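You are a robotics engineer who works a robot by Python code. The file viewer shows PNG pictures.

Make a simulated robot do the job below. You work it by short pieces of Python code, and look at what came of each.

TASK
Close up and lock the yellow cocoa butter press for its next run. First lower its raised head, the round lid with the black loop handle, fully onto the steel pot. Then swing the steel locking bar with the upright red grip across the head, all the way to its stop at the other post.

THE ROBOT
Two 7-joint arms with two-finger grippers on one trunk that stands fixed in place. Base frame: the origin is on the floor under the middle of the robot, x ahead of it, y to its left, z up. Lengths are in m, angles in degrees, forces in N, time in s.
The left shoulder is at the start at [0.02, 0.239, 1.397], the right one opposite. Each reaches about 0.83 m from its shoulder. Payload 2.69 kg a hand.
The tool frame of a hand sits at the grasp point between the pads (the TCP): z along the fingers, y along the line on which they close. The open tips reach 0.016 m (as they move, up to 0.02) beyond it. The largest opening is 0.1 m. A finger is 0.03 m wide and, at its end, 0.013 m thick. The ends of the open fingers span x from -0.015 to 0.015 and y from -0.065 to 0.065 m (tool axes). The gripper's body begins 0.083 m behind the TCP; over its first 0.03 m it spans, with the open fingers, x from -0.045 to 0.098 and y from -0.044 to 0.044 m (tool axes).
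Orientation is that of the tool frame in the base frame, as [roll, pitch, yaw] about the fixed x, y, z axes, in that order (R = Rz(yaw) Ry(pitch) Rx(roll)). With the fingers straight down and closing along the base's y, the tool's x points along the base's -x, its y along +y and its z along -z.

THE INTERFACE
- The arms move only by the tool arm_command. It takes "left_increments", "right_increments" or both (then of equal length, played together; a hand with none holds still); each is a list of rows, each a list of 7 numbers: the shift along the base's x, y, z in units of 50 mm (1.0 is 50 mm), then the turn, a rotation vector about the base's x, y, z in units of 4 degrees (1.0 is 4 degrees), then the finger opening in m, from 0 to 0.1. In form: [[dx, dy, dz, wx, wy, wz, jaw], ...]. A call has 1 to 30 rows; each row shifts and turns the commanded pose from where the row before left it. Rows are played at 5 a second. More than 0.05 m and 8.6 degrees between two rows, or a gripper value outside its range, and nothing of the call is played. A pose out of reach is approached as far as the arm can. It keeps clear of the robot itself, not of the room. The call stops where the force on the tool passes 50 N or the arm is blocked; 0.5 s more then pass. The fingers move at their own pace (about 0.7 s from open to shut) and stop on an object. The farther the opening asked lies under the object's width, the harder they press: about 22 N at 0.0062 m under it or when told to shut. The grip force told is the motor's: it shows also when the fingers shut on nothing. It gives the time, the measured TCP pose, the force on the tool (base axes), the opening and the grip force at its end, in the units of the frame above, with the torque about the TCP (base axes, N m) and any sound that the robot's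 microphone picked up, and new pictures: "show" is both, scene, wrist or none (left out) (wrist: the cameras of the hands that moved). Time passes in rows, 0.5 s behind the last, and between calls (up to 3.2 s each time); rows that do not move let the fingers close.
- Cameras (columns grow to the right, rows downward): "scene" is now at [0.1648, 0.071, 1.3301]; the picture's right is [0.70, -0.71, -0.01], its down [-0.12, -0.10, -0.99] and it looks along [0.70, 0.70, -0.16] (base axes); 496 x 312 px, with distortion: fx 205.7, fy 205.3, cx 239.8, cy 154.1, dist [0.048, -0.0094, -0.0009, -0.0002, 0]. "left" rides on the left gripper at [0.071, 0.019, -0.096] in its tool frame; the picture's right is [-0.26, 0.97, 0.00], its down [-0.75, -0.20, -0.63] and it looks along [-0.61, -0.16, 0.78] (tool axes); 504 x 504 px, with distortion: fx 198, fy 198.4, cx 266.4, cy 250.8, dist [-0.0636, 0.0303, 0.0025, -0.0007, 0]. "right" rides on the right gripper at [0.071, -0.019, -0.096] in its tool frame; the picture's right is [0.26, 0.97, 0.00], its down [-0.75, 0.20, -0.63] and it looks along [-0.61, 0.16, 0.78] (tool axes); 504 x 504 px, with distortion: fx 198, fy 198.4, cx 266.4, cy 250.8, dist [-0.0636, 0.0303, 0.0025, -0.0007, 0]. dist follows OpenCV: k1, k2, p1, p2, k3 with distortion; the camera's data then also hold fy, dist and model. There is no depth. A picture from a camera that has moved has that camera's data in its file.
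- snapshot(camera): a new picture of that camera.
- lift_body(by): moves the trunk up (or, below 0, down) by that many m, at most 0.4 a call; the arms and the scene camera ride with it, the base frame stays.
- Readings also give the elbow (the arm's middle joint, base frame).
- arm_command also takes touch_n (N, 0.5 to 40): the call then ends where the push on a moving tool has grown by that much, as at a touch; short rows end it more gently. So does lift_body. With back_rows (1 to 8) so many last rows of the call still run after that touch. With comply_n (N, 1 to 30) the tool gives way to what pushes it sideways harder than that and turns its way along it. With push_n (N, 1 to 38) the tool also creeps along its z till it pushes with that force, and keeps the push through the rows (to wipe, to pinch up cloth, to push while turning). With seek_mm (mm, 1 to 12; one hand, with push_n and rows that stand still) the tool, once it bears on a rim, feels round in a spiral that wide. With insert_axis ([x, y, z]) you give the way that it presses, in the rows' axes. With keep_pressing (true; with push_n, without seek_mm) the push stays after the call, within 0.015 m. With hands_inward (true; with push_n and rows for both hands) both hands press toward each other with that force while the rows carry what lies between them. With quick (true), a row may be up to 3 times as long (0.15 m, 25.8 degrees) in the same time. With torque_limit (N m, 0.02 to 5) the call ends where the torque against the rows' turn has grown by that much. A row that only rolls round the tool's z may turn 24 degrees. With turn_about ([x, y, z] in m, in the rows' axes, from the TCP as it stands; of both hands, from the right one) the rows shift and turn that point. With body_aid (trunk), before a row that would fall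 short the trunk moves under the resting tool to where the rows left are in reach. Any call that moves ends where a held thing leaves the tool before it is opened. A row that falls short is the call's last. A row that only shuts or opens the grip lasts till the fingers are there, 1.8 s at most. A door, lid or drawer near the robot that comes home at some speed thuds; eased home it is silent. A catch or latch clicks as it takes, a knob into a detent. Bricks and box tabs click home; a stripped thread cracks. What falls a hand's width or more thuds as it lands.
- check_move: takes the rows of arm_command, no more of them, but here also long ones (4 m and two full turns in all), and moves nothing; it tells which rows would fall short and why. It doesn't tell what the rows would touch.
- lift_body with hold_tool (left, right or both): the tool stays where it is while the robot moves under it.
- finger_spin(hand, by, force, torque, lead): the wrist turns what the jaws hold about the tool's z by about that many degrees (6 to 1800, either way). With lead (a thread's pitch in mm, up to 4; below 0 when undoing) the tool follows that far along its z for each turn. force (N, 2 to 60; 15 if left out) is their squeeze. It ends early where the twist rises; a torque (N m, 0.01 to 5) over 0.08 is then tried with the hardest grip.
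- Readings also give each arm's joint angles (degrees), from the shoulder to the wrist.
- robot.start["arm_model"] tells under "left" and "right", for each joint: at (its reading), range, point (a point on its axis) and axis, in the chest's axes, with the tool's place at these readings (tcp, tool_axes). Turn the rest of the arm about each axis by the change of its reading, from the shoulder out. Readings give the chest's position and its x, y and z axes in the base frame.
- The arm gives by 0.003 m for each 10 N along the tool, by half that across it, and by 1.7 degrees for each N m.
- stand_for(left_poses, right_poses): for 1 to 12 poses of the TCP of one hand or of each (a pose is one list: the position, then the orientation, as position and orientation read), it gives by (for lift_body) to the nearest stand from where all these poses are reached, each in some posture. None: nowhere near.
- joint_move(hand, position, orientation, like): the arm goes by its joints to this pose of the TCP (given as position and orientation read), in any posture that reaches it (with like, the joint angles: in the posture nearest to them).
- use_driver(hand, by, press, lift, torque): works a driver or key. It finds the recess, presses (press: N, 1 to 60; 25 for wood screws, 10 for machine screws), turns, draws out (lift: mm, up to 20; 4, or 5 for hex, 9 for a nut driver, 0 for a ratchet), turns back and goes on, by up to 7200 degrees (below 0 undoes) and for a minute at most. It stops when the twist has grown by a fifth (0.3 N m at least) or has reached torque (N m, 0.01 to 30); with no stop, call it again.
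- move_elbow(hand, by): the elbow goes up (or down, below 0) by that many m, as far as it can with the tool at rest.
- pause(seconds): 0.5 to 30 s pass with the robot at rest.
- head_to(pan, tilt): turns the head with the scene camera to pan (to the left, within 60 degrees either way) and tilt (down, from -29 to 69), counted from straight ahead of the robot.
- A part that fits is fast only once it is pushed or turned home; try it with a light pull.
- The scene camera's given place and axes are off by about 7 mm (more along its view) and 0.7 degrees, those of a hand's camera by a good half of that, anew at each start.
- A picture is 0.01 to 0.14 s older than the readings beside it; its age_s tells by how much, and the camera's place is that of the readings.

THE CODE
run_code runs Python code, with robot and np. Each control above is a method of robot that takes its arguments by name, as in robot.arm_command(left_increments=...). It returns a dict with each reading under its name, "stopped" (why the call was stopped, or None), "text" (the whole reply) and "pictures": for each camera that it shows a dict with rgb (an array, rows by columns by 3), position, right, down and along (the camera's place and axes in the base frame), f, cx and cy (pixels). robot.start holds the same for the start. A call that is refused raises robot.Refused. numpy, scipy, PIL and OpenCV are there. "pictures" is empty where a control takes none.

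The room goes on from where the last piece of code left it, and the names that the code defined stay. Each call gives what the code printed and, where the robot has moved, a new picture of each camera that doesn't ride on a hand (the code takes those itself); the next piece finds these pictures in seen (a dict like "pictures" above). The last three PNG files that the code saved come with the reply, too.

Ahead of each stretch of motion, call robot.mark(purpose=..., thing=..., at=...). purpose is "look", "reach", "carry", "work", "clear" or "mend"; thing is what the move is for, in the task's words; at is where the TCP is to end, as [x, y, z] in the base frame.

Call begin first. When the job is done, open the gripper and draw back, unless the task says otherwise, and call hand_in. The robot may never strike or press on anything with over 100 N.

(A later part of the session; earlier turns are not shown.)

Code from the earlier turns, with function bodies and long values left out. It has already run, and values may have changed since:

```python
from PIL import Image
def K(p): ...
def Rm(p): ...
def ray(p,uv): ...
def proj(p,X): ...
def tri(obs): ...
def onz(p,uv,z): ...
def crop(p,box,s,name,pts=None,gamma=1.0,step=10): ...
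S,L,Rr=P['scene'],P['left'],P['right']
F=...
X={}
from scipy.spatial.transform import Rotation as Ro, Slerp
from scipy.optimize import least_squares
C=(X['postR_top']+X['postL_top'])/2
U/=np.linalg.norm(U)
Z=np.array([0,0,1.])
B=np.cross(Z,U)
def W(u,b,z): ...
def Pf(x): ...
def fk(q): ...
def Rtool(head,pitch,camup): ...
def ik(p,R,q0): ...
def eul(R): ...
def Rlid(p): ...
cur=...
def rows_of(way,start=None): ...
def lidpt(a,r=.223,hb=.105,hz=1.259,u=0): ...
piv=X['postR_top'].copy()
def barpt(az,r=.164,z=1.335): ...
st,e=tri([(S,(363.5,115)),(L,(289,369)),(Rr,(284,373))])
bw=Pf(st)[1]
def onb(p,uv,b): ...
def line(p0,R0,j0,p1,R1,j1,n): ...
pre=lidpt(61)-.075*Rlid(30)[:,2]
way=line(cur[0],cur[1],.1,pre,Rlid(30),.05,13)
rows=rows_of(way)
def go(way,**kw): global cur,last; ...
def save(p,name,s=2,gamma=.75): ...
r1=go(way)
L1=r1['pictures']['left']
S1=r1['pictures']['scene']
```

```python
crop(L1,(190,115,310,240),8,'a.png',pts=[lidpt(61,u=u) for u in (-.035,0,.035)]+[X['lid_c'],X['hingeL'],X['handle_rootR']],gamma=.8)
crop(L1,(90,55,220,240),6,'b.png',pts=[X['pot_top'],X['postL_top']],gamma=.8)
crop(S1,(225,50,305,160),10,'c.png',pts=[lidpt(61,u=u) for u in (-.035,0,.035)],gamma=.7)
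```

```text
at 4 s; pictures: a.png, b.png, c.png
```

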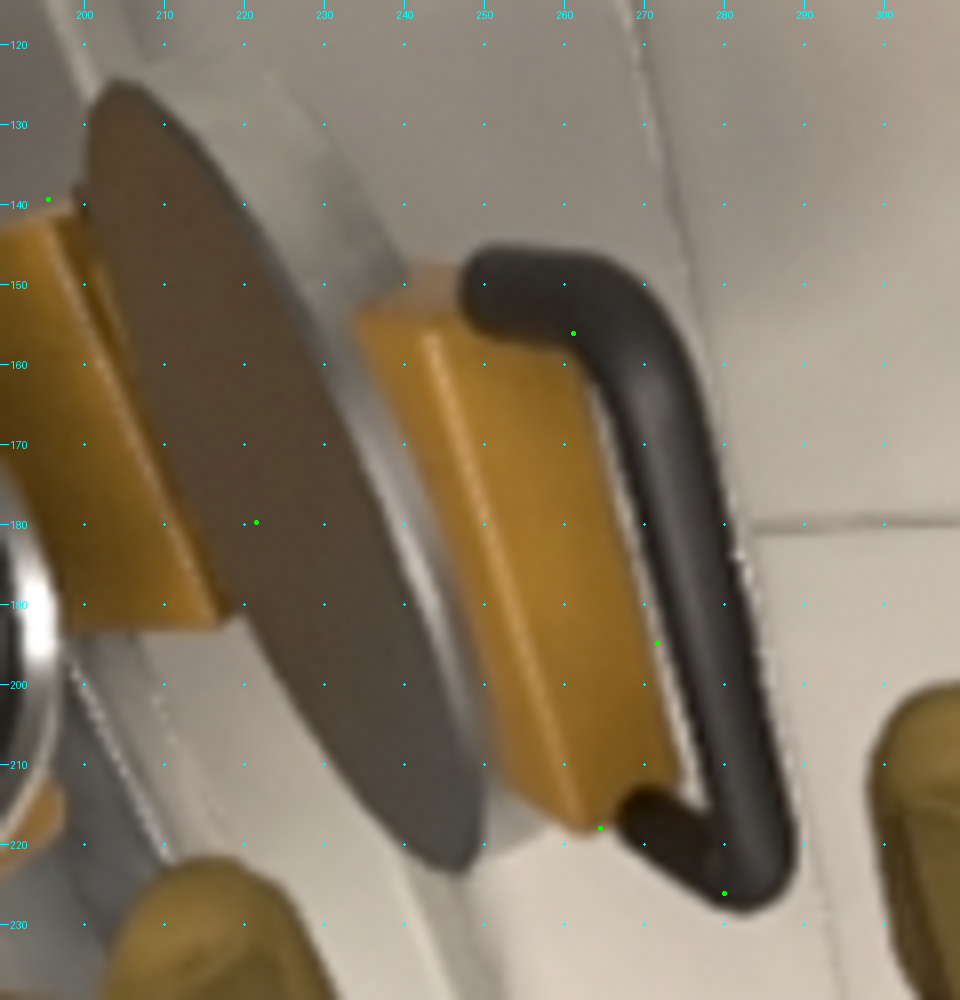

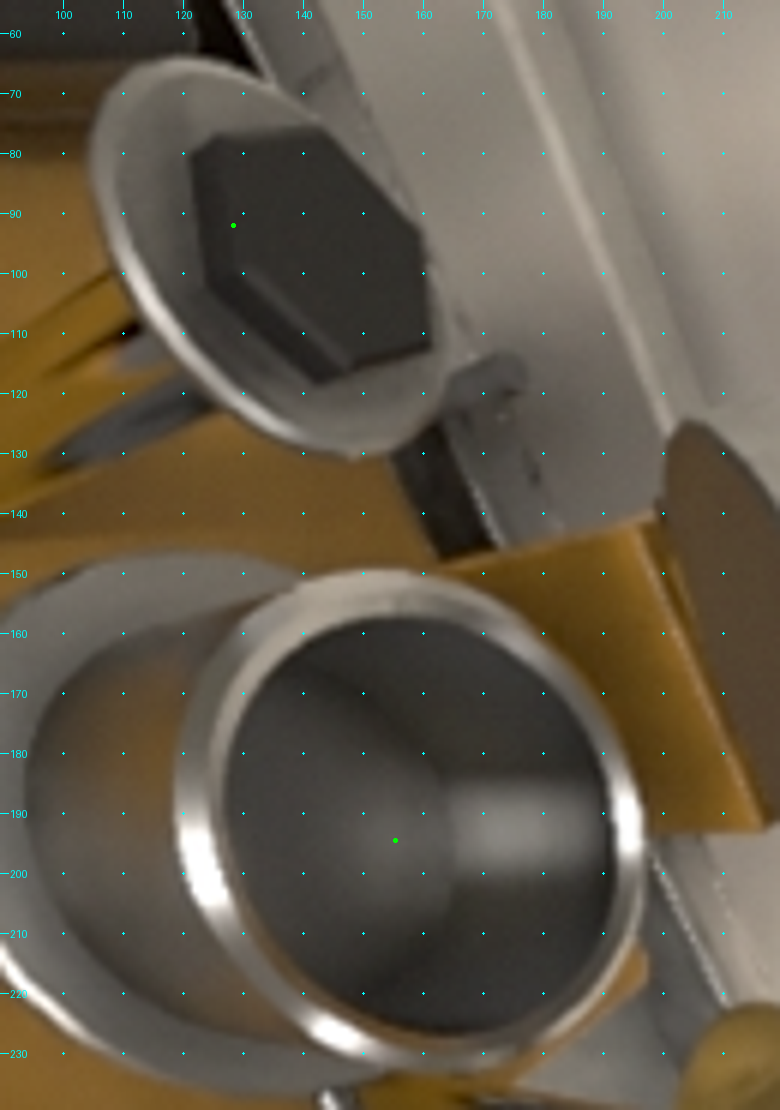

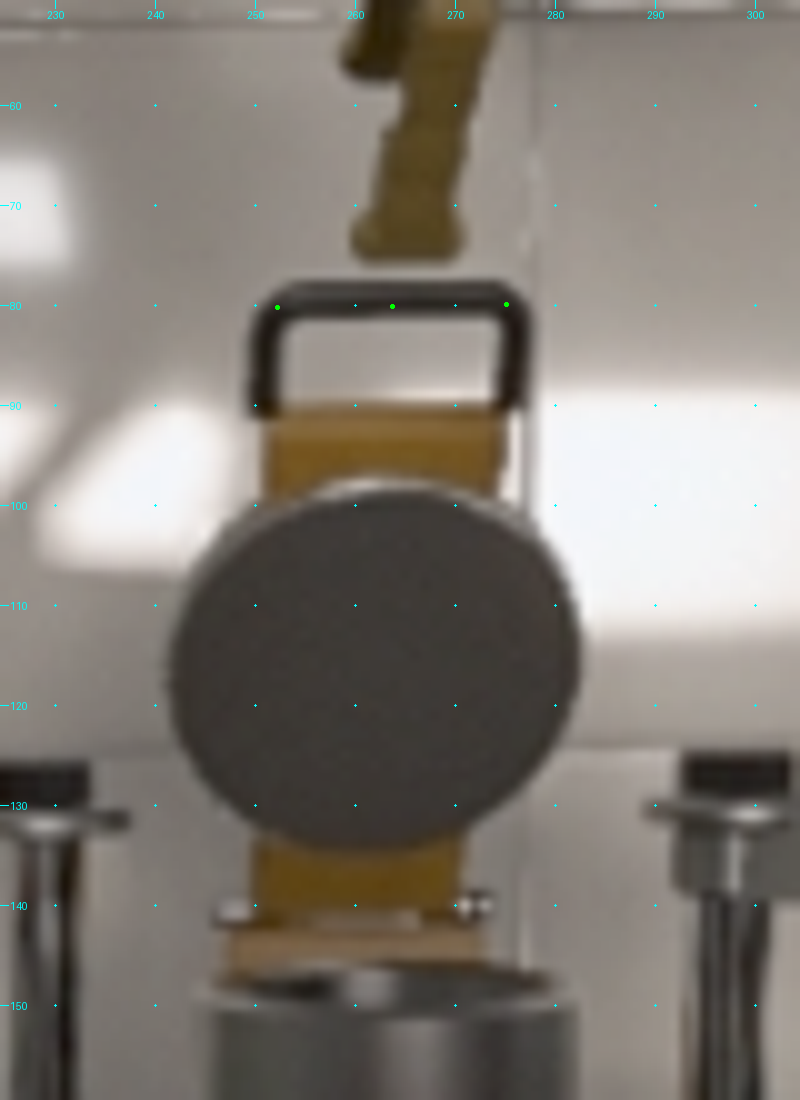

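```python
views={'S':(S,'s'),'L':(L,'l'),'R':(Rr,'r'),'L1':(L1,'l')}
par0=dict(cx=C[0],cy=C[1],yaw=np.arctan2(U[1],U[0]),hs=.112,pz=1.317,potz=1.241,potr=.06,hb=.105,hz=1.259,ang=1.1,hr=.223,ho=0.,hw=.037,root=.188,lr=.066,pinw=.048,fr=.028,fz=1.30,bw=.038,bl=.19,bt=.01)
free={k:X[k].copy() for k in ['grip_top','grip_bot','spout_tip','valve_end','bar_end_topL']};free['stain']=st.copy()
obsP=[('postR','S',(298.3,124.7)),('postR','L',(289,305.3)),('postR','R',(339.3,320.8)),
('postL','S',(228.5,125.7)),('postL','R',(408,300.8)),('postL','L1',(143.5,96)),
('hingeL','S',(246.3,140.8)),('hingeR','S',(273.6,140)),('hingeL','L',(348,271.5)),
('rootR','S',(275.4,90.3)),('rootL','S',(250.8,90.5)),('rootR','L',(315.5,330)),('rootR','L1',(270,216)),('rootL','L1',(251.5,151)),
('spout_tip','L1',(158.5,281)),('valve_end','L1',(135.5,288)),('stain','S',(363.5,115)),('stain','L',(289,369)),('stain','R',(284,373)),('stain','L1',(311,286))]
for k in ['grip_top','grip_bot','spout_tip','valve_end','bar_end_topL']:
    for p,uv in F[k]: obsP.append((k,'S' if p is S else 'L' if p is L else 'R',uv))
obsC=[('rod','S',[(257,79.5),(270,79.3)]),('rod','L',[(316,339.3),(324,334.3)]),('rod','L1',[(273,170),(277.3,190),(282,210)]),
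('legR','S',[(275.8,86)]),('legL','S',[(251,86)]),('legR','L',[(313.5,335.5)]),('legR','L1',[(276,220.7)]),('legL','L1',[(259,151.7)]),
('pot','L1',[(152,149.3),(118.5,188),(130,218.5),(162,232.5),(196.5,198),(186,167),(128,160),(185,224)]),('pot','L',[(287.3,264),(307,279),(331,262),(310,248.3),(295,253),(322,275)]),('pot','S',[(244,148.8),(282.5,148.3),(263,145.7)]),
('lid','S',[(241.4,118),(282.6,115),(261,135),(263,98.6),(248,130.5),(276,129)]),('lid','L1',[(204,124.3),(246.5,223.5),(220,191),(230,163.5),(250,210),(200,137),(220,143),(230,208)]),('lid','L',[(309.6,314),(347,281),(320,294),(338,299.5)]),
('flL','L1',[(104.3,82),(120,64),(149,130.3),(115,110),(164.5,112),(130,124)]),('flL','S',[(220,131.5),(237.5,131.4)]),('flR','S',[(288.8,130.5),(307.3,130.5)]),('flR','L',[(280,301),(298.3,301),(289,295)])]
def model(m):
    u=np.array([np.cos(m['yaw']),np.sin(m['yaw']),0]);b=np.cross(Z,u);c=np.array([m['cx'],m['cy'],0])
    h=c+m['hb']*b+m['hz']*Z;e=-b*np.cos(m['ang'])+Z*np.sin(m['ang']);n=b*np.sin(m['ang'])+Z*np.cos(m['ang'])
    pts=dict(postR=c+m['hs']*u+m['pz']*Z,postL=c-m['hs']*u+m['pz']*Z,hingeL=h-m['pinw']*u,hingeR=h+m['pinw']*u,rootR=h+m['root']*e+m['ho']*n+m['hw']*u,rootL=h+m['root']*e+m['ho']*n-m['hw']*u,hc=h+m['hr']*e+m['ho']*n,h=h)
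    t=np.linspace(0,2*np.pi,73)[:,None];s=np.linspace(-1,1,9)[:,None]
    cir=lambda o,r,a,d:o+r*(np.cos(t)*a+np.sin(t)*d)
    cur_=dict(rod=pts['hc']+s*.05*u,legR=pts['rootR']+s*.05*e,legL=pts['rootL']+s*.05*e,pot=cir(c+m['potz']*Z,m['potr'],u,b),lid=cir(h+m['hb']*e+(m['potz']-m['hz'])*n,m['lr'],u,e),flL=cir(c-m['hs']*u+m['fz']*Z,m['fr'],u,b),flR=cir(c+m['hs']*u+m['fz']*Z,m['fr'],u,b))
    return pts,cur_
def adj(p,d):
    q=dict(p);R=Rm(p);q['position']=p['position']+R@d[:3];R=R@Ro.from_rotvec(d[3:]).as_matrix();q['right'],q['down'],q['along']=R.T;return q
def pdist(poly,uv):
    a=poly[:-1];d=poly[1:]-a;t=np.clip(((uv-a)*d).sum(1)/(d*d).sum(1),0,1);v=uv-(a+t[:,None]*d);n=np.linalg.norm(v,axis=1);i=n.argmin();return n[i]*np.sign(d[i,0]*v[i,1]-d[i,1]*v[i,0])
def fit(vs=(.0015,.2)):
    pk=list(par0);fk_=list(free);vk=list(views)
    def unpack(x):
        m=dict(zip(pk,x[:len(pk)]));i=len(pk);fp={k:x[i+3*j:i+3*j+3] for j,k in enumerate(fk_)};i+=3*len(fk_)
        mt={k:x[i+6*j:i+6*j+6] for j,k in enumerate('slr')};i+=18
        vv={k:x[i+6*j:i+6*j+6] for j,k in enumerate(vk)}
        return m,fp,mt,vv,{k:adj(views[k][0],mt[views[k][1]]+vv[k]) for k in vk}
    def res(x):
        m,fp,mt,vv,cams=unpack(x);pts,cu=model(m);pts.update(fp);r=[]
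        for k,v,uv in obsP: r+=list((proj(cams[v],pts[k])[0]-uv)/(1.5 if k=='stain' else .8))
        for k,v,uvs in obsC:
            poly=proj(cams[v],cu[k]);r+=[pdist(poly,np.array(uv))/.6 for uv in uvs]
        for k in 'slr':
            s=1 if k=='s' else .55;r+=list(mt[k][:3]/(.005*s))+list(mt[k][3:]/np.radians(.5*s))
        for k in vk: r+=list(vv[k][:3]/vs[0])+list(vv[k][3:]/np.radians(vs[1]))
        r+=[(m[k]-par0[k])/.3 for k in pk]
        return np.array(r)
    x0=np.r_[list(par0.values()),np.concatenate(list(free.values())),np.zeros(18+6*len(vk))]
    s=least_squares(res,x0,x_scale=.01,loss='soft_l1',max_nfev=60)
    print('cost',s.cost,'n',len(s.fun));print(np.round(s.fun,1))
    return unpack(s.x)
m,fp,mt,vv,cams=fit()
print({k:round(v,4) for k,v in m.items()},np.degrees([m['yaw'],m['ang']]));print(fp);print(mt,vv);print(model(m)[0])
```

```text
cost 26.01090849195483 n 191
[-0.5  0.9  0.6  0.2  0.5  0.4  0.3  0.9 -1.5  0.8  0.9  0.5  0.6 -0.
 -0.7  0.5  1.2 -0.4 -0.1  0.2  0.3  0.5 -0.4  1.  -0.3  0.3  0.1 -0.4
 -0.  -0.2  0.1  0.5  0.1 -0.1 -0.   0.5 -0.  -0.9  0.1 -0.2  0.2  0.2
 -0.1  0.7  0.5 -0.5  0.3 -0.4  0.5 -0.2 -0.1 -0.4 -0.3  0.1 -0.6  0.1
 -0.3  0.3  0.1 -0.1  0.8 -0.8  0.   0.1  0.  -0.   0.  -0.   0.3  0.3
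 -0.3 -0.5 -0.3  0.2  0.1  0.1 -0.2  0.2  0.6 -0.1  0.8 -0.4  2.1 -0.3
 -0.2  0.1 -0.3 -0.5  0.6 -0.7  0.  -0.6  0.4 -0.  -0.2 -0.1  0.4 -0.4
 -0.6 -0.  -1.  -0.8 -0.4  1.   0.3 -0.5 -2.6  3.6  0.7 -0.9 -0.8 -0.8
  0.1  1.2  2.2 -0.9 -0.1  0.2  0.5  2.1 -0.1  0.2  0.4  0.3  0.5 -0.9
 -0.6  0.2  0.4  0.3 -0.7 -0.9  0.3  0.1  0.3 -0.2 -0.7 -2.   0.5 -0.6
 -0.1  0.2  0.6 -0.1 -0.6  0.5  0.1  0.1 -0.2 -0.3  0.1  0.1  0.1  0.
  0.  -0.3  0.8  0.1 -0.1  0.1  0.3 -0.  -0.4  0.4  0.1 -0.1 -0.4 -0.4
 -0.3 -0.6  0.1  0.  -0.1  0.  -0.  -0.   0.   0.  -0.  -0.2  0.   0.
  0.   0.   0.   0.   0.  -0.   0.   0.   0. ]
{'cx': np.float64(0.7066), 'cy': np.float64(0.492), 'yaw': np.float64(-0.7916), 'hs': np.float64(0.1138), 'pz': np.float64(1.3083), 'potz': np.float64(1.2335), 'potr': np.float64(0.0648), 'hb': np.float64(0.1088), 'hz': np.float64(1.249), 'ang': np.float64(1.0455), 'hr': np.float64(0.2349), 'ho': np.float64(0.0021), 'hw': np.float64(0.0394), 'root': np.float64(0.198), 'lr': np.float64(0.0722), 'pinw': np.float64(0.0509), 'fr': np.float64(0.0297), 'fz': np.float64(1.2928), 'bw': np.float64(0.038), 'bl': np.float64(0.19), 'bt': np.float64(0.01)} [-45.354   59.9023]
{'grip_top': array([0.7426, 0.2466, 1.3511]), 'grip_bot': array([0.7435, 0.246 , 1.2879]), 'spout_tip': array([0.8291, 0.2979, 1.0524]), 'valve_end': array([0.7602, 0.2903, 1.0813]), 'bar_end_topL': array([0.7183, 0.2093, 1.2876]), 'stain': array([1.2025, 0.3312, 1.3415])}
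{'s': array([ 0.0019,  0.0014, -0.0036, -0.0079,  0.0027,  0.0012]), 'l': array([ 0.0008, -0.0005, -0.0018, -0.0095,  0.0026, -0.0031]), 'r': array([-0.0004,  0.0006,  0.0016, -0.0003, -0.0027,  0.0025])} {'S': array([ 0.0002,  0.0001, -0.0003, -0.001 ,  0.0004,  0.0002]), 'L': array([ 0.0002,  0.    ,  0.    , -0.0012,  0.0028,  0.0003]), 'R': array([-0.0001,  0.0002,  0.0004, -0.0002, -0.0013,  0.0013]), 'L1': array([ 0.0001, -0.0002, -0.0005, -0.0012, -0.001 , -0.0019])}
{'postR': array([0.7865, 0.4111, 1.3083]), 'postL': array([0.6266, 0.573 , 1.3083]), 'hingeL': array([0.7482, 0.6047, 1.249 ]), 'hingeR': array([0.8197, 0.5323, 1.249 ]), 'rootR': array([0.7423, 0.4719, 1.4214]), 'rootL': array([0.6869, 0.528 , 1.4214]), 'hc': array([0.7015, 0.487 , 1.4532]), 'h': array([0.784 , 0.5685, 1.249 ])}
at 4 s; pictures: none, as the robot has not moved
```

```python
p1=np.array(r1['left_position']);R1=Ro.from_euler('xyz',r1['left_orientation'],degrees=True).as_matrix();print(R1)
tips=[p1+R1@np.array([x,y,z]) for x in(-.015,0,.015) for y,z in((-.031,.019),(.031,.019))]
print(proj(S1,tips),proj(adj(S1,mt['s']),tips))
pts,cu=model(m)
allp=np.vstack([cu['pot'][::3],cu['lid'][::3],cu['flL'][::4],cu['flR'][::4],cu['rod'],list(pts.values()),list(fp.values())])
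crop(cams['L1'],(90,55,330,250),5,'a.png',pts=np.vstack([allp,tips]),gamma=.8,step=20)
crop(adj(S1,mt['s']),(210,45,380,165),7,'b.png',pts=np.vstack([allp,tips]),gamma=.7,step=20)
crop(cams['L'],(210,205,370,355),7,'c.png',pts=allp,gamma=.7,step=20)
```

```text
[[-0.7132  0.3558  0.6039]
 [ 0.7009  0.3556  0.6183]
 [ 0.0052  0.8643 -0.503 ]]
[[271.2909  75.3563]
 [269.8904  57.7469]
 [265.8035  75.4045]
 [264.5963  57.7904]
 [260.317   75.4476]
 [259.3027  57.8283]] [[269.8304  73.4505]
 [268.4649  55.8217]
 [264.3647  73.4986]
 [263.1865  55.8636]
 [258.8988  73.5415]
 [257.9075  55.9   ]]
at 4 s; pictures: a.png, b.png, c.png
```

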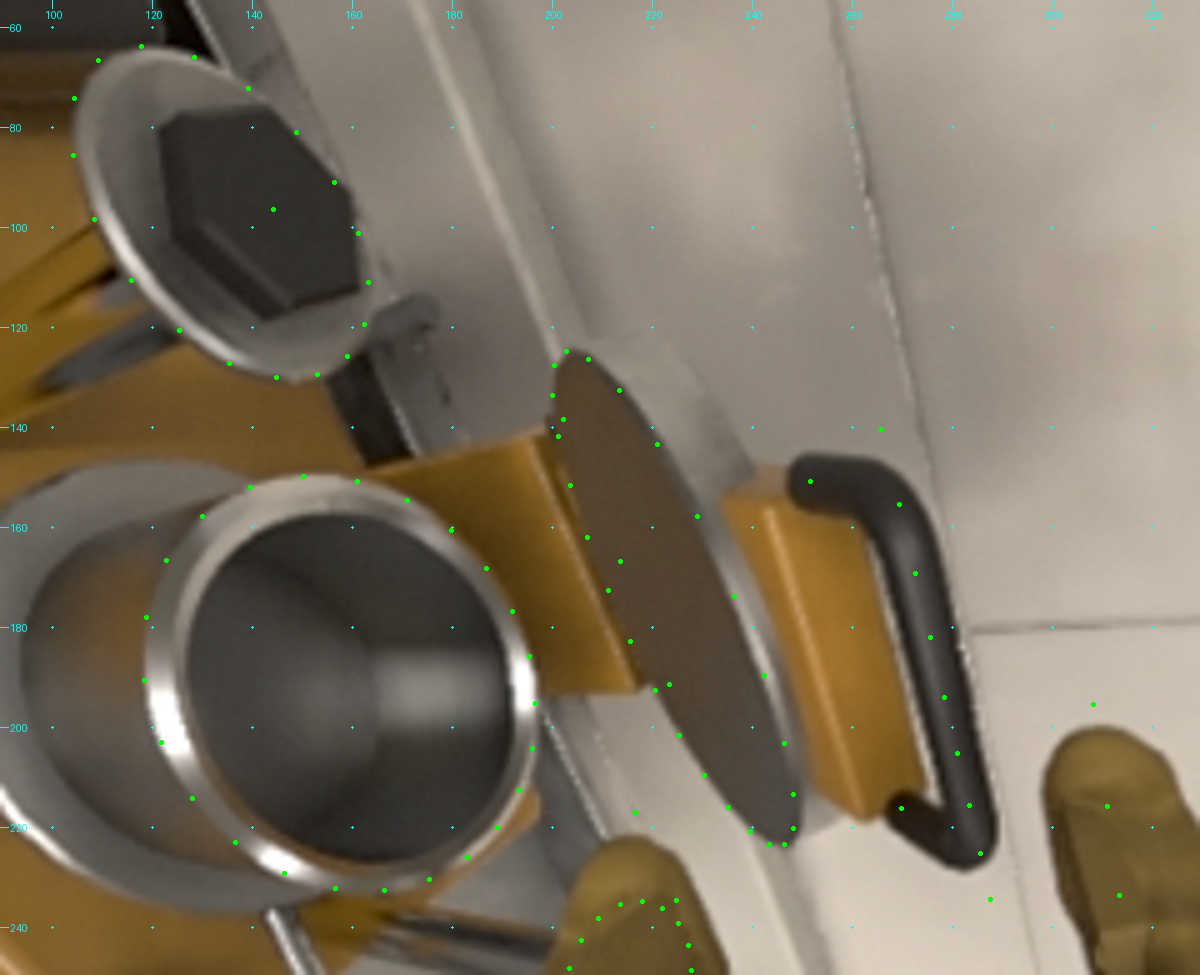

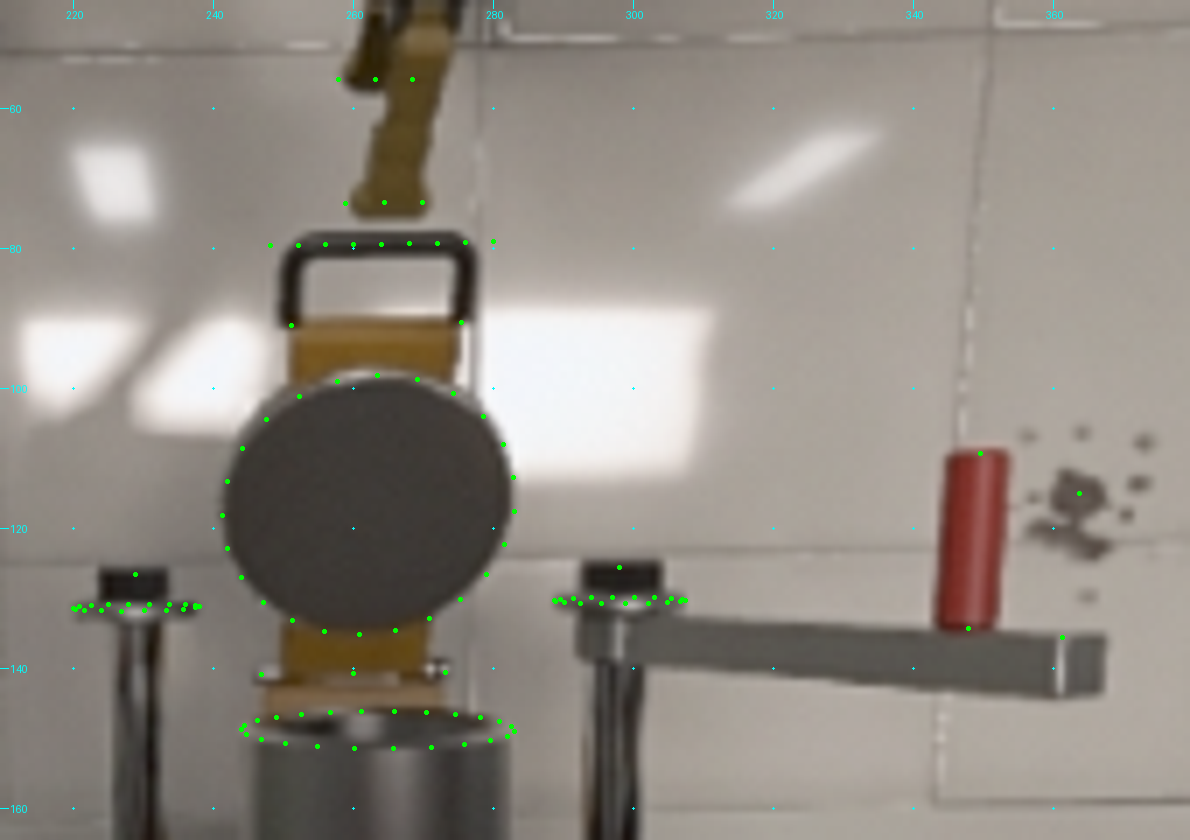

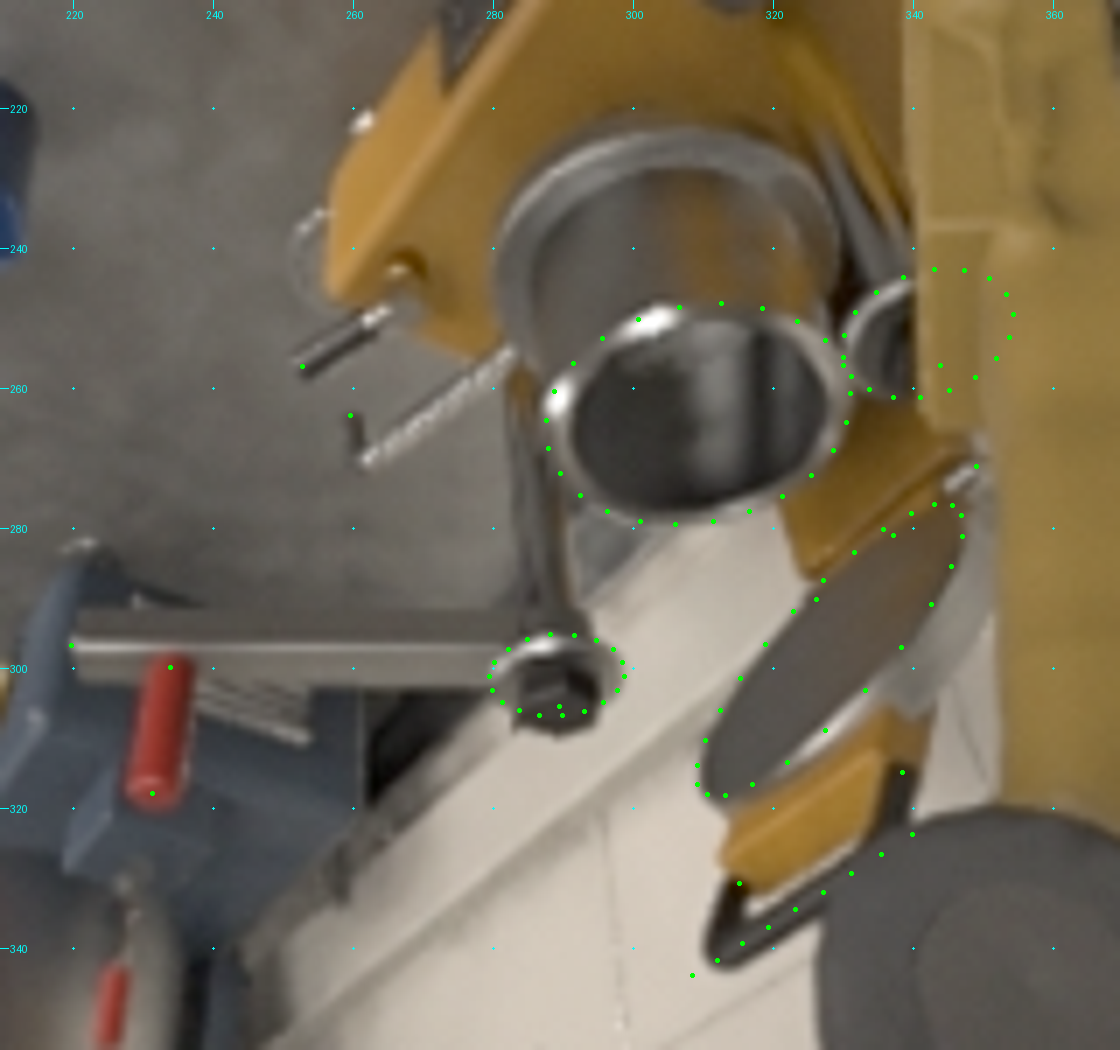

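```python
C=np.array([m['cx'],m['cy'],0]);U=np.array([np.cos(m['yaw']),np.sin(m['yaw']),0]);B=np.cross(Z,U)
def meas(r): return [np.array(r['left_position']),Ro.from_euler('xyz',r['left_orientation'],degrees=True).as_matrix()]
cur=meas(r1)
g=pts['hc']+.002*Rlid(26)[:,2]
way=line(cur[0],cur[1],.05,g,Rlid(26),.04,7)
ck=robot.check_move(left_increments=rows_of(way))['text'];print(ck)
if ck.startswith('every'):
    r2=go(way)
    L2=r2['pictures']['left'];S2=r2['pictures']['scene']
    p2,R2=meas(r2)
    crop(adj(L2,mt['l']),(170,150,370,320),5,'a.png',pts=np.vstack([cu['rod'],pts['rootL'],pts['rootR']]),gamma=.8)
    crop(adj(S2,mt['s']),(225,50,305,130),10,'b.png',pts=[p2],gamma=.7)
    print(proj(L2,p2))
```

```text
every row is in reach
time: 6.3
left_position: [0.7035, 0.4881, 1.4513]
left_orientation: [116.0, 0.1, 135.0]
left_force: [0.1, 0.4, -0.4]
left_ft_torque: [-0.01, 0.0, -0.01]
left_gripper_width: 0.0388
left_grip_force: 0.1
left_joint angles: [127.3, -9.4, -46.0, 62.5, 10.8, -19.2, -56.3]
left_elbow: [0.2866, 0.2034, 1.5789]
right_position: [0.2995, 0.0122, 1.6009]
right_orientation: [-179.7, 0.0, -180.0]
right_force: [-0.3, 0.0, 0.2]
right_ft_torque: [0.0, -0.02, 0.0]
right_gripper_width: 0.1001
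right_grip_force: 0.0
right_joint angles: [162.4, 2.8, 68.1, 68.9, -19.1, -105.9, 61.6]
right_elbow: [0.1292, -0.2294, 1.7052]
left joints allow a turn about the tool's z of: [150.0, -250.0]
trunk travel left (down, up): [-0.624, 0.066]
chest position: [0.0241, -0.0014, 1.3972]
chest axes: [[0.9998, 0.0001, -0.0173], [-0.0001, 1.0, 0.0], [0.0173, 0.0, 0.9998]]
head pan, tilt: [44.7, 8.2]
aim [0.7028 0.4883 1.4524] [116.     -0.    134.646] press frame [ 0.0006 -0.0049  1.4513]
[[264.732  243.2306]]
at 6 s; pictures: scene, a.png, b.png
```

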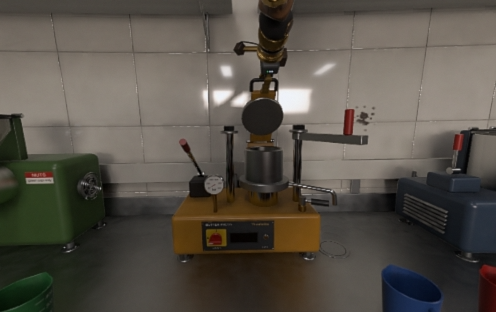

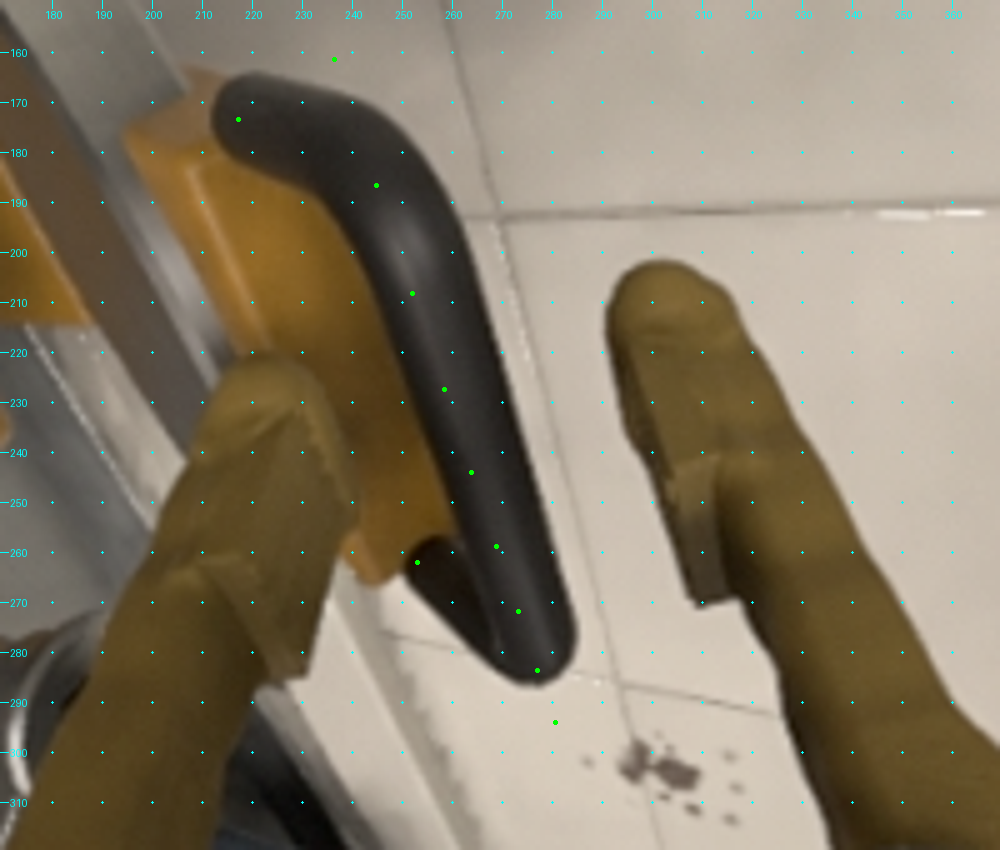

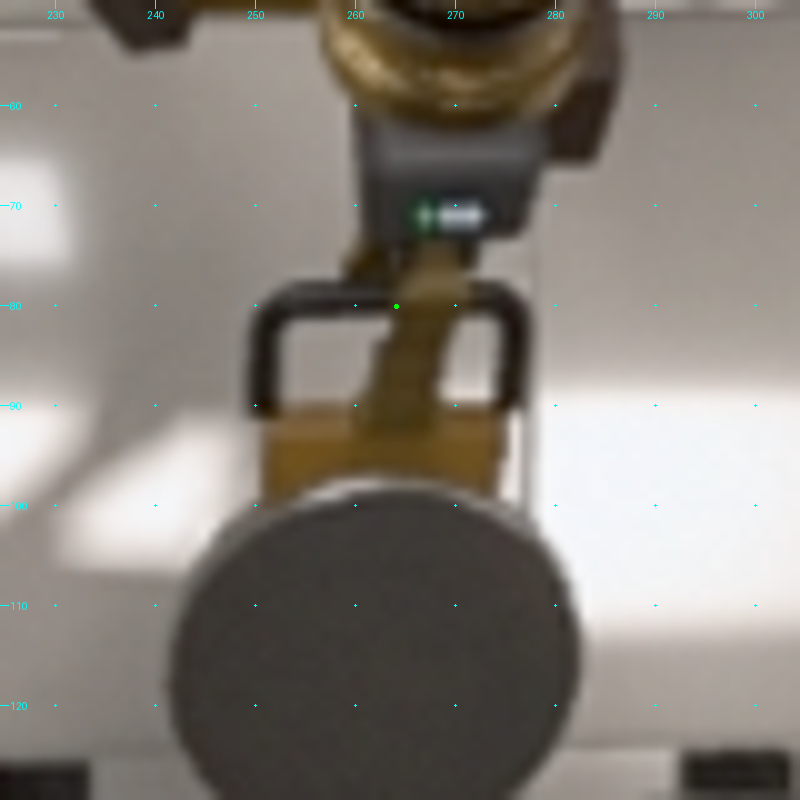

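```python
cur=meas(r2)
r3=go([(cur[0],cur[1],.006)])
w=r3['left_gripper_width']
if .007<w<.016:
    cur=meas(r3)
    q=Pf(cur[0]);rad=np.hypot(q[1]-m['hb'],q[2]-m['hz']);a0=np.degrees(np.arctan2(q[2]-m['hz'],m['hb']-q[1]));print(rad,a0)
    off=cur[1].T@(cur[0]-pts['hc']);off[1]=0;print(off)
    def lidpose(a):
        Rl=Rlid(6+20*a/60.4);return lidpt(a,r=m['hr'],hb=m['hb'],hz=m['hz'])+Rl@off,Rl,.006
    s=np.linspace(0,1,19)[1:];s=0.35*s+0.65*(3*s**2-2*s**3)
    way=[lidpose(60.4-(60.4-5)*t) for t in s]
    ck=robot.check_move(left_increments=rows_of(way))['text'];print(ck)
    if ck.startswith('every'):
        robot.mark(purpose='work',thing='press head, lowered onto the steel pot by its black loop handle',at=[float(v) for v in lidpose(0.5)[0]])
        r4=go(way)
        save(r4['pictures']['left'],'a.png')
        crop(r4['pictures']['scene'],(200,70,380,215),6,'b.png',gamma=.7)
```

```text
time: 7.1
left_position: [0.7035, 0.4878, 1.4515]
left_orientation: [116.0, 0.0, 134.8]
left_force: [0.9, 0.3, 0.4]
left_mean force: [0.15, 0.09, 0.53]
left_ft_torque: [0.02, 0.0, -0.01]
left_gripper_width: 0.0061
left_grip_force: 0.2
left_joint angles: [127.2, -9.4, -46.0, 62.4, 10.7, -19.4, -56.3]
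left_elbow: [0.2866, 0.2034, 1.5789]
right_position: [0.2994, 0.0123, 1.6008]
right_orientation: [-179.7, 0.0, -180.0]
right_force: [-0.8, 0.1, 0.4]
right_mean force: [-0.08, -0.05, 0.08]
right_ft_torque: [-0.02, 0.02, 0.02]
right_gripper_width: 0.1001
right_grip_force: 0.1
right_joint angles: [162.4, 2.8, 68.1, 68.9, -19.1, -105.9, 61.6]
right_elbow: [0.1292, -0.2294, 1.7052]
left joints allow a turn about the tool's z of: [150.0, -250.0]
trunk travel left (down, up): [-0.624, 0.066]
chest position: [0.0241, -0.0013, 1.3973]
chest axes: [[0.9999, 0.0001, -0.0173], [-0.0001, 1.0, 0.0], [0.0173, 0.0, 0.9999]]
head pan, tilt: [44.7, 8.2]
aim [0.7035 0.4881 1.4513] [116.    0.1 135. ] press frame [ 0.0008 -0.0051  1.4515]
at 7 s; pictures: scene
```

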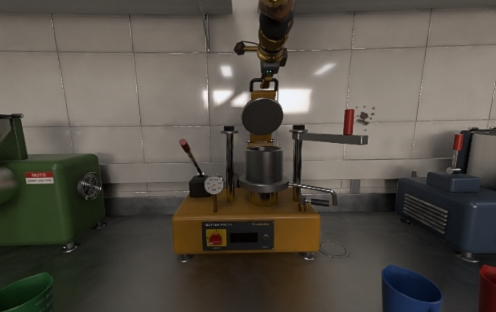

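```python
crop(r3['pictures']['left'],(170,150,370,320),5,'a.png',gamma=.8)
r=robot.pause(seconds=.5);print(r['text'])
L3=robot.snapshot(camera='left')['pictures']['left']
crop(L3,(170,150,370,320),5,'b.png',gamma=.8)
crop(robot.snapshot(camera='scene')['pictures']['scene'],(225,50,305,130),10,'c.png',gamma=.7)
```

```text
time: 7.6
left_position: [0.7034, 0.4877, 1.4514]
left_orientation: [116.0, 0.0, 134.8]
left_force: [1.1, -0.1, 0.6]
left_mean force: [0.39, 0.31, 1.33]
left_ft_torque: [0.04, 0.0, 0.0]
left_gripper_width: 0.0061
left_grip_force: 0.8
left_joint angles: [127.2, -9.4, -46.0, 62.4, 10.7, -19.4, -56.3]
left_elbow: [0.2866, 0.2034, 1.5789]
right_position: [0.2994, 0.0121, 1.6009]
right_orientation: [-179.7, 0.0, -180.0]
right_force: [0.7, -0.6, -0.3]
right_mean force: [0.04, -0.12, 0.21]
right_ft_torque: [-0.03, -0.04, -0.01]
right_gripper_width: 0.1001
right_grip_force: 0.0
right_joint angles: [162.4, 2.8, 68.1, 68.9, -19.1, -105.9, 61.6]
right_elbow: [0.1292, -0.2294, 1.7052]
trunk travel left (down, up): [-0.624, 0.066]
chest position: [0.0241, -0.0014, 1.3972]
chest axes: [[0.9999, 0.0001, -0.0173], [-0.0001, 1.0, 0.0], [0.0173, 0.0, 0.9999]]
head pan, tilt: [44.7, 8.2]
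at 8 s; pictures: scene, a.png, b.png, c.png
```

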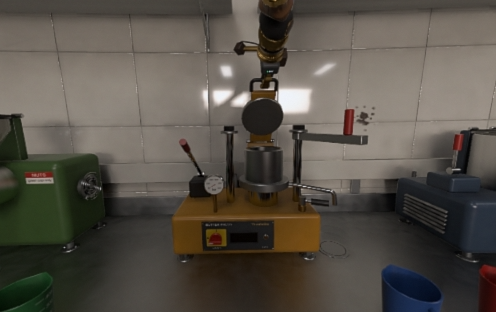

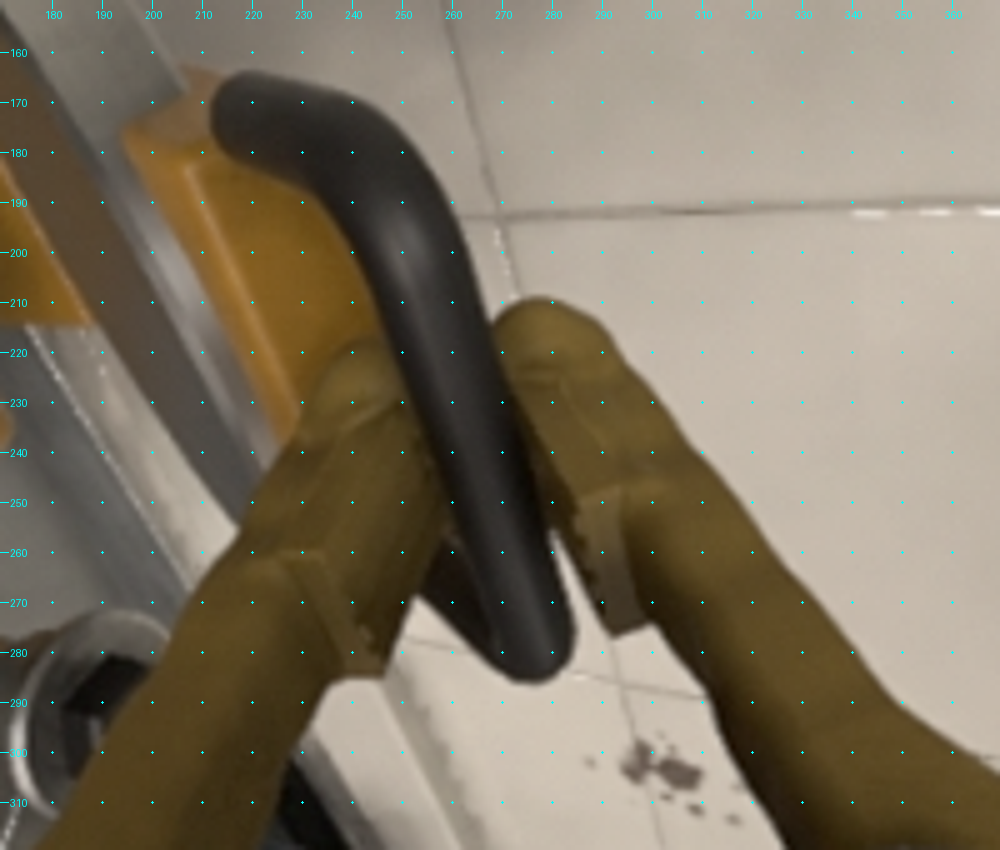

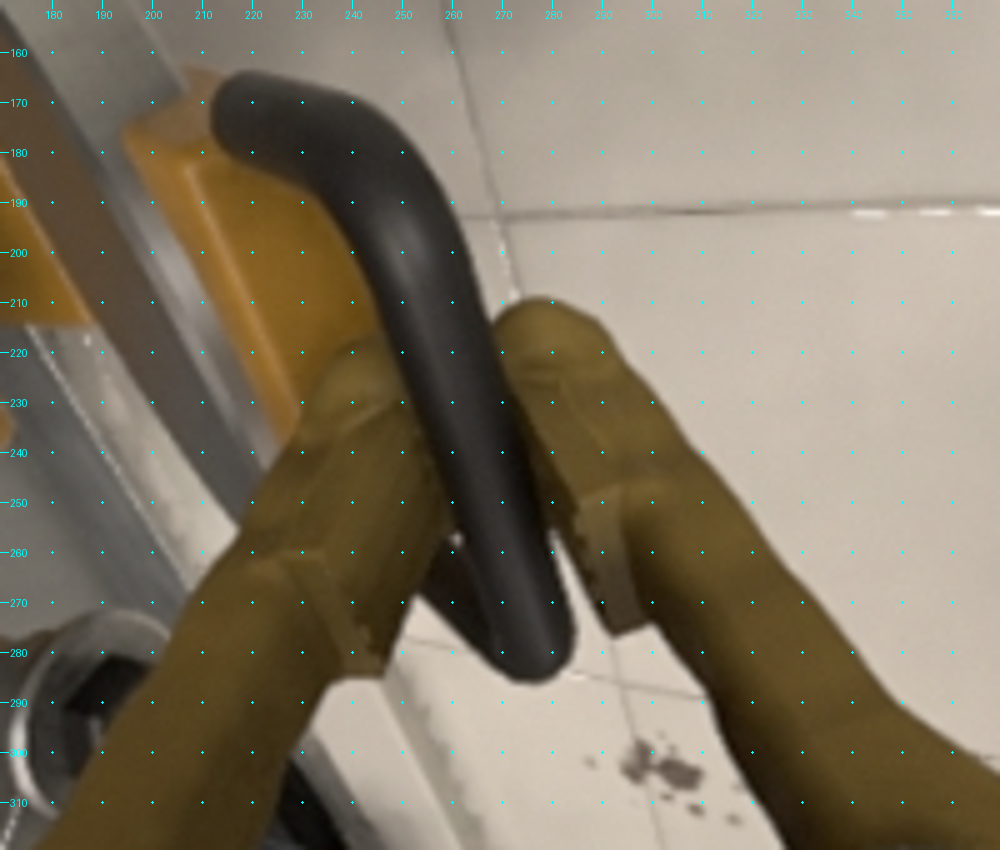

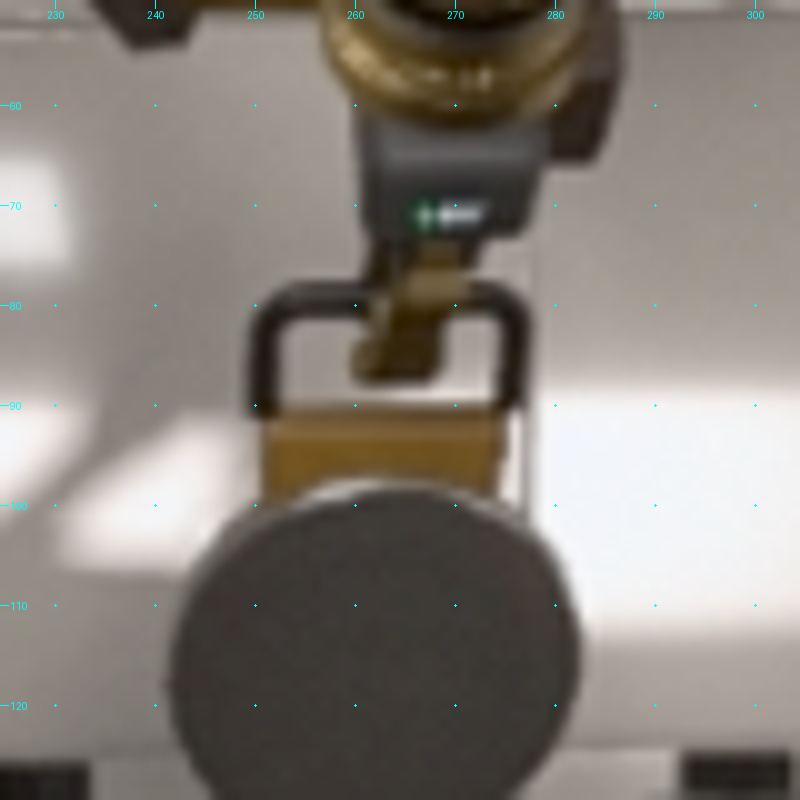

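```python
cur=meas(r3)
off=cur[1].T@(cur[0]-pts['hc']);off[1]=0;print(off)
def lidpose(a):
    Rl=Rlid(6+20*a/60.4);return lidpt(a,r=m['hr'],hb=m['hb'],hz=m['hz'])+Rl@off,Rl,.002
s=np.linspace(0,1,21)[1:];s=0.3*s+0.7*(3*s**2-2*s**3)
way=[(cur[0],cur[1],.002)]+[lidpose(60.4-(60.4-5)*t) for t in s]
ck=robot.check_move(left_increments=rows_of(way))['text'];print(ck)
if ck.startswith('every'):
    robot.mark(purpose='work',thing='press head, lowered onto the steel pot by its black loop handle',at=[float(v) for v in lidpose(0.5)[0]])
    r4=go(way)
    save(r4['pictures']['left'],'a.png')
    crop(r4['pictures']['scene'],(200,70,380,215),6,'b.png',gamma=.7)
```

```text
[-0.0008  0.      0.0026]
every row is in reach
time: 14.6
left_position: [0.6233, 0.4087, 1.2703]
left_orientation: [97.2, 0.2, 134.5]
left_force: [7.1, 6.1, 0.9]
left_ft_torque: [0.08, -0.03, 0.01]
left_gripper_width: 0.0
left_grip_force: 17.6
left_joint angles: [124.5, -6.2, -10.3, 99.6, -129.9, -57.6, 79.9]
left_elbow: [0.3007, 0.209, 1.554]
right_position: [0.3008, 0.0144, 1.6004]
right_orientation: [-179.7, -0.1, -180.0]
right_force: [0.5, 0.4, -0.4]
right_ft_torque: [0.02, -0.02, -0.03]
right_gripper_width: 0.1001
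right_grip_force: 0.1
right_joint angles: [162.4, 2.8, 68.1, 69.0, -19.1, -105.9, 61.6]
right_elbow: [0.1253, -0.2274, 1.7049]
left joints allow a turn about the tool's z of: [50.0, -140.0]
trunk travel left (down, up): [-0.624, 0.066]
chest position: [0.0258, 0.0009, 1.3962]
chest axes: [[0.9998, 0.0, -0.0183], [0.0, 1.0, -0.001], [0.0183, 0.001, 0.9998]]
head pan, tilt: [44.7, 8.2]
aim [0.6199 0.4052 1.2691] [ 97.6556   0.     134.646 ] press frame [ 0.0008 -0.1178  1.2703]
at 15 s; pictures: scene, a.png, b.png
```

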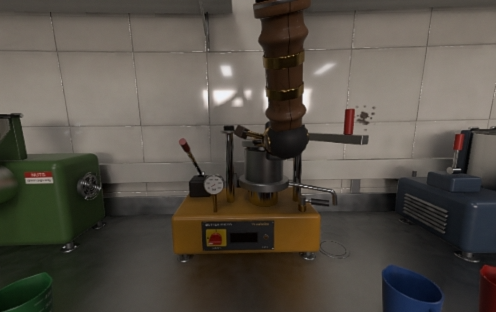

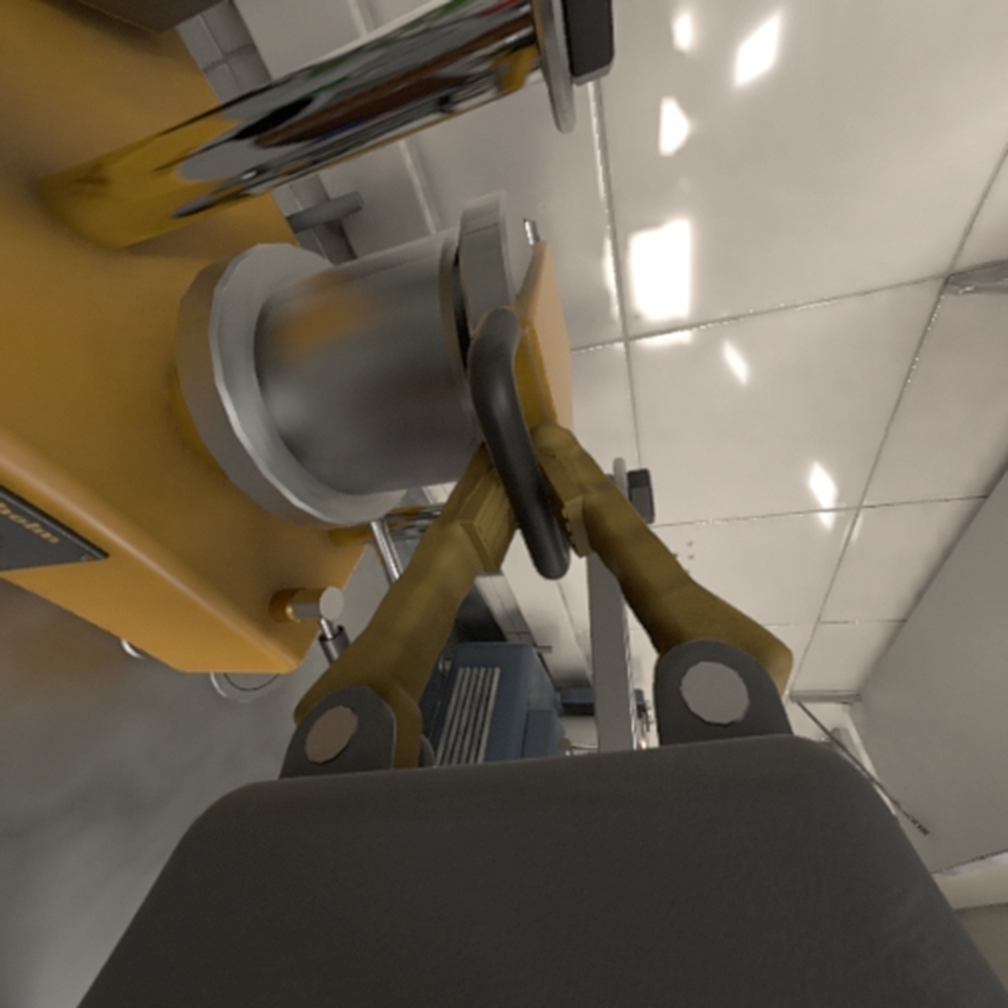

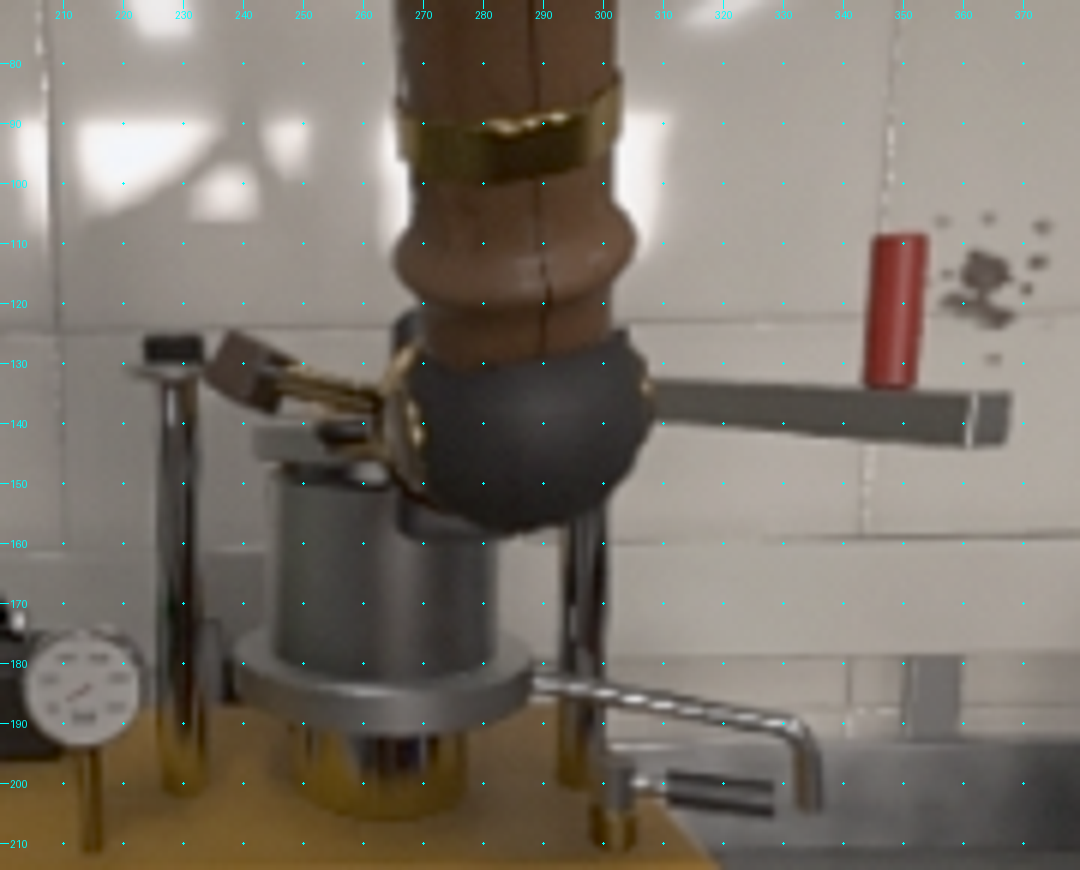

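```python
way=[]
for t in np.linspace(0,1,9)[1:]:
    p,Rl,j=lidpose(5-6.8*t);way.append((p+B*.0045*min(1,t*1.6),Rl,j))
r5=go(way,touch_n=10)
L5=r5['pictures']['left']
crop(L5,(180,80,330,300),5,'a.png',gamma=.8)
crop(r5['pictures']['scene'],(215,110,315,180),10,'b.png',gamma=.7)
```

```text
time: 16.8
left_position: [0.624, 0.4073, 1.2557]
left_orientation: [95.7, 0.2, 134.6]
left_force: [2.4, 2.6, 0.4]
left_ft_torque: [-0.02, 0.01, 0.02]
left_gripper_width: 0.0
left_grip_force: 17.6
left_joint angles: [121.1, -6.4, -10.7, 98.0, -130.1, -59.9, 81.7]
left_elbow: [0.3084, 0.207, 1.5371]
right_position: [0.2991, 0.0134, 1.6016]
right_orientation: [-179.7, -0.1, -180.0]
right_force: [0.3, -0.4, 0.8]
right_ft_torque: [0.01, 0.01, 0.01]
right_gripper_width: 0.1001
right_grip_force: 0.1
right_joint angles: [162.4, 2.9, 68.1, 69.3, -19.1, -105.6, 61.7]
right_elbow: [0.1265, -0.2267, 1.7023]
left joints allow a turn about the tool's z of: [60.0, -130.0]
trunk travel left (down, up): [-0.624, 0.066]
chest position: [0.0235, 0.001, 1.3967]
chest axes: [[0.9999, 0.0, -0.0173], [0.0, 1.0, -0.0002], [0.0173, 0.0002, 0.9999]]
head pan, tilt: [44.7, 8.2]
stopped in row 8 (left hand): the force on the tool changed by as much as was asked; the commanded pose now lies on the row's line, as far along as the tool got
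aim [0.6226 0.4079 1.2414] [ 95.404   0.    134.646] press frame [ 0.0023 -0.1183  1.2557]
at 17 s; pictures: scene, a.png, b.png
```

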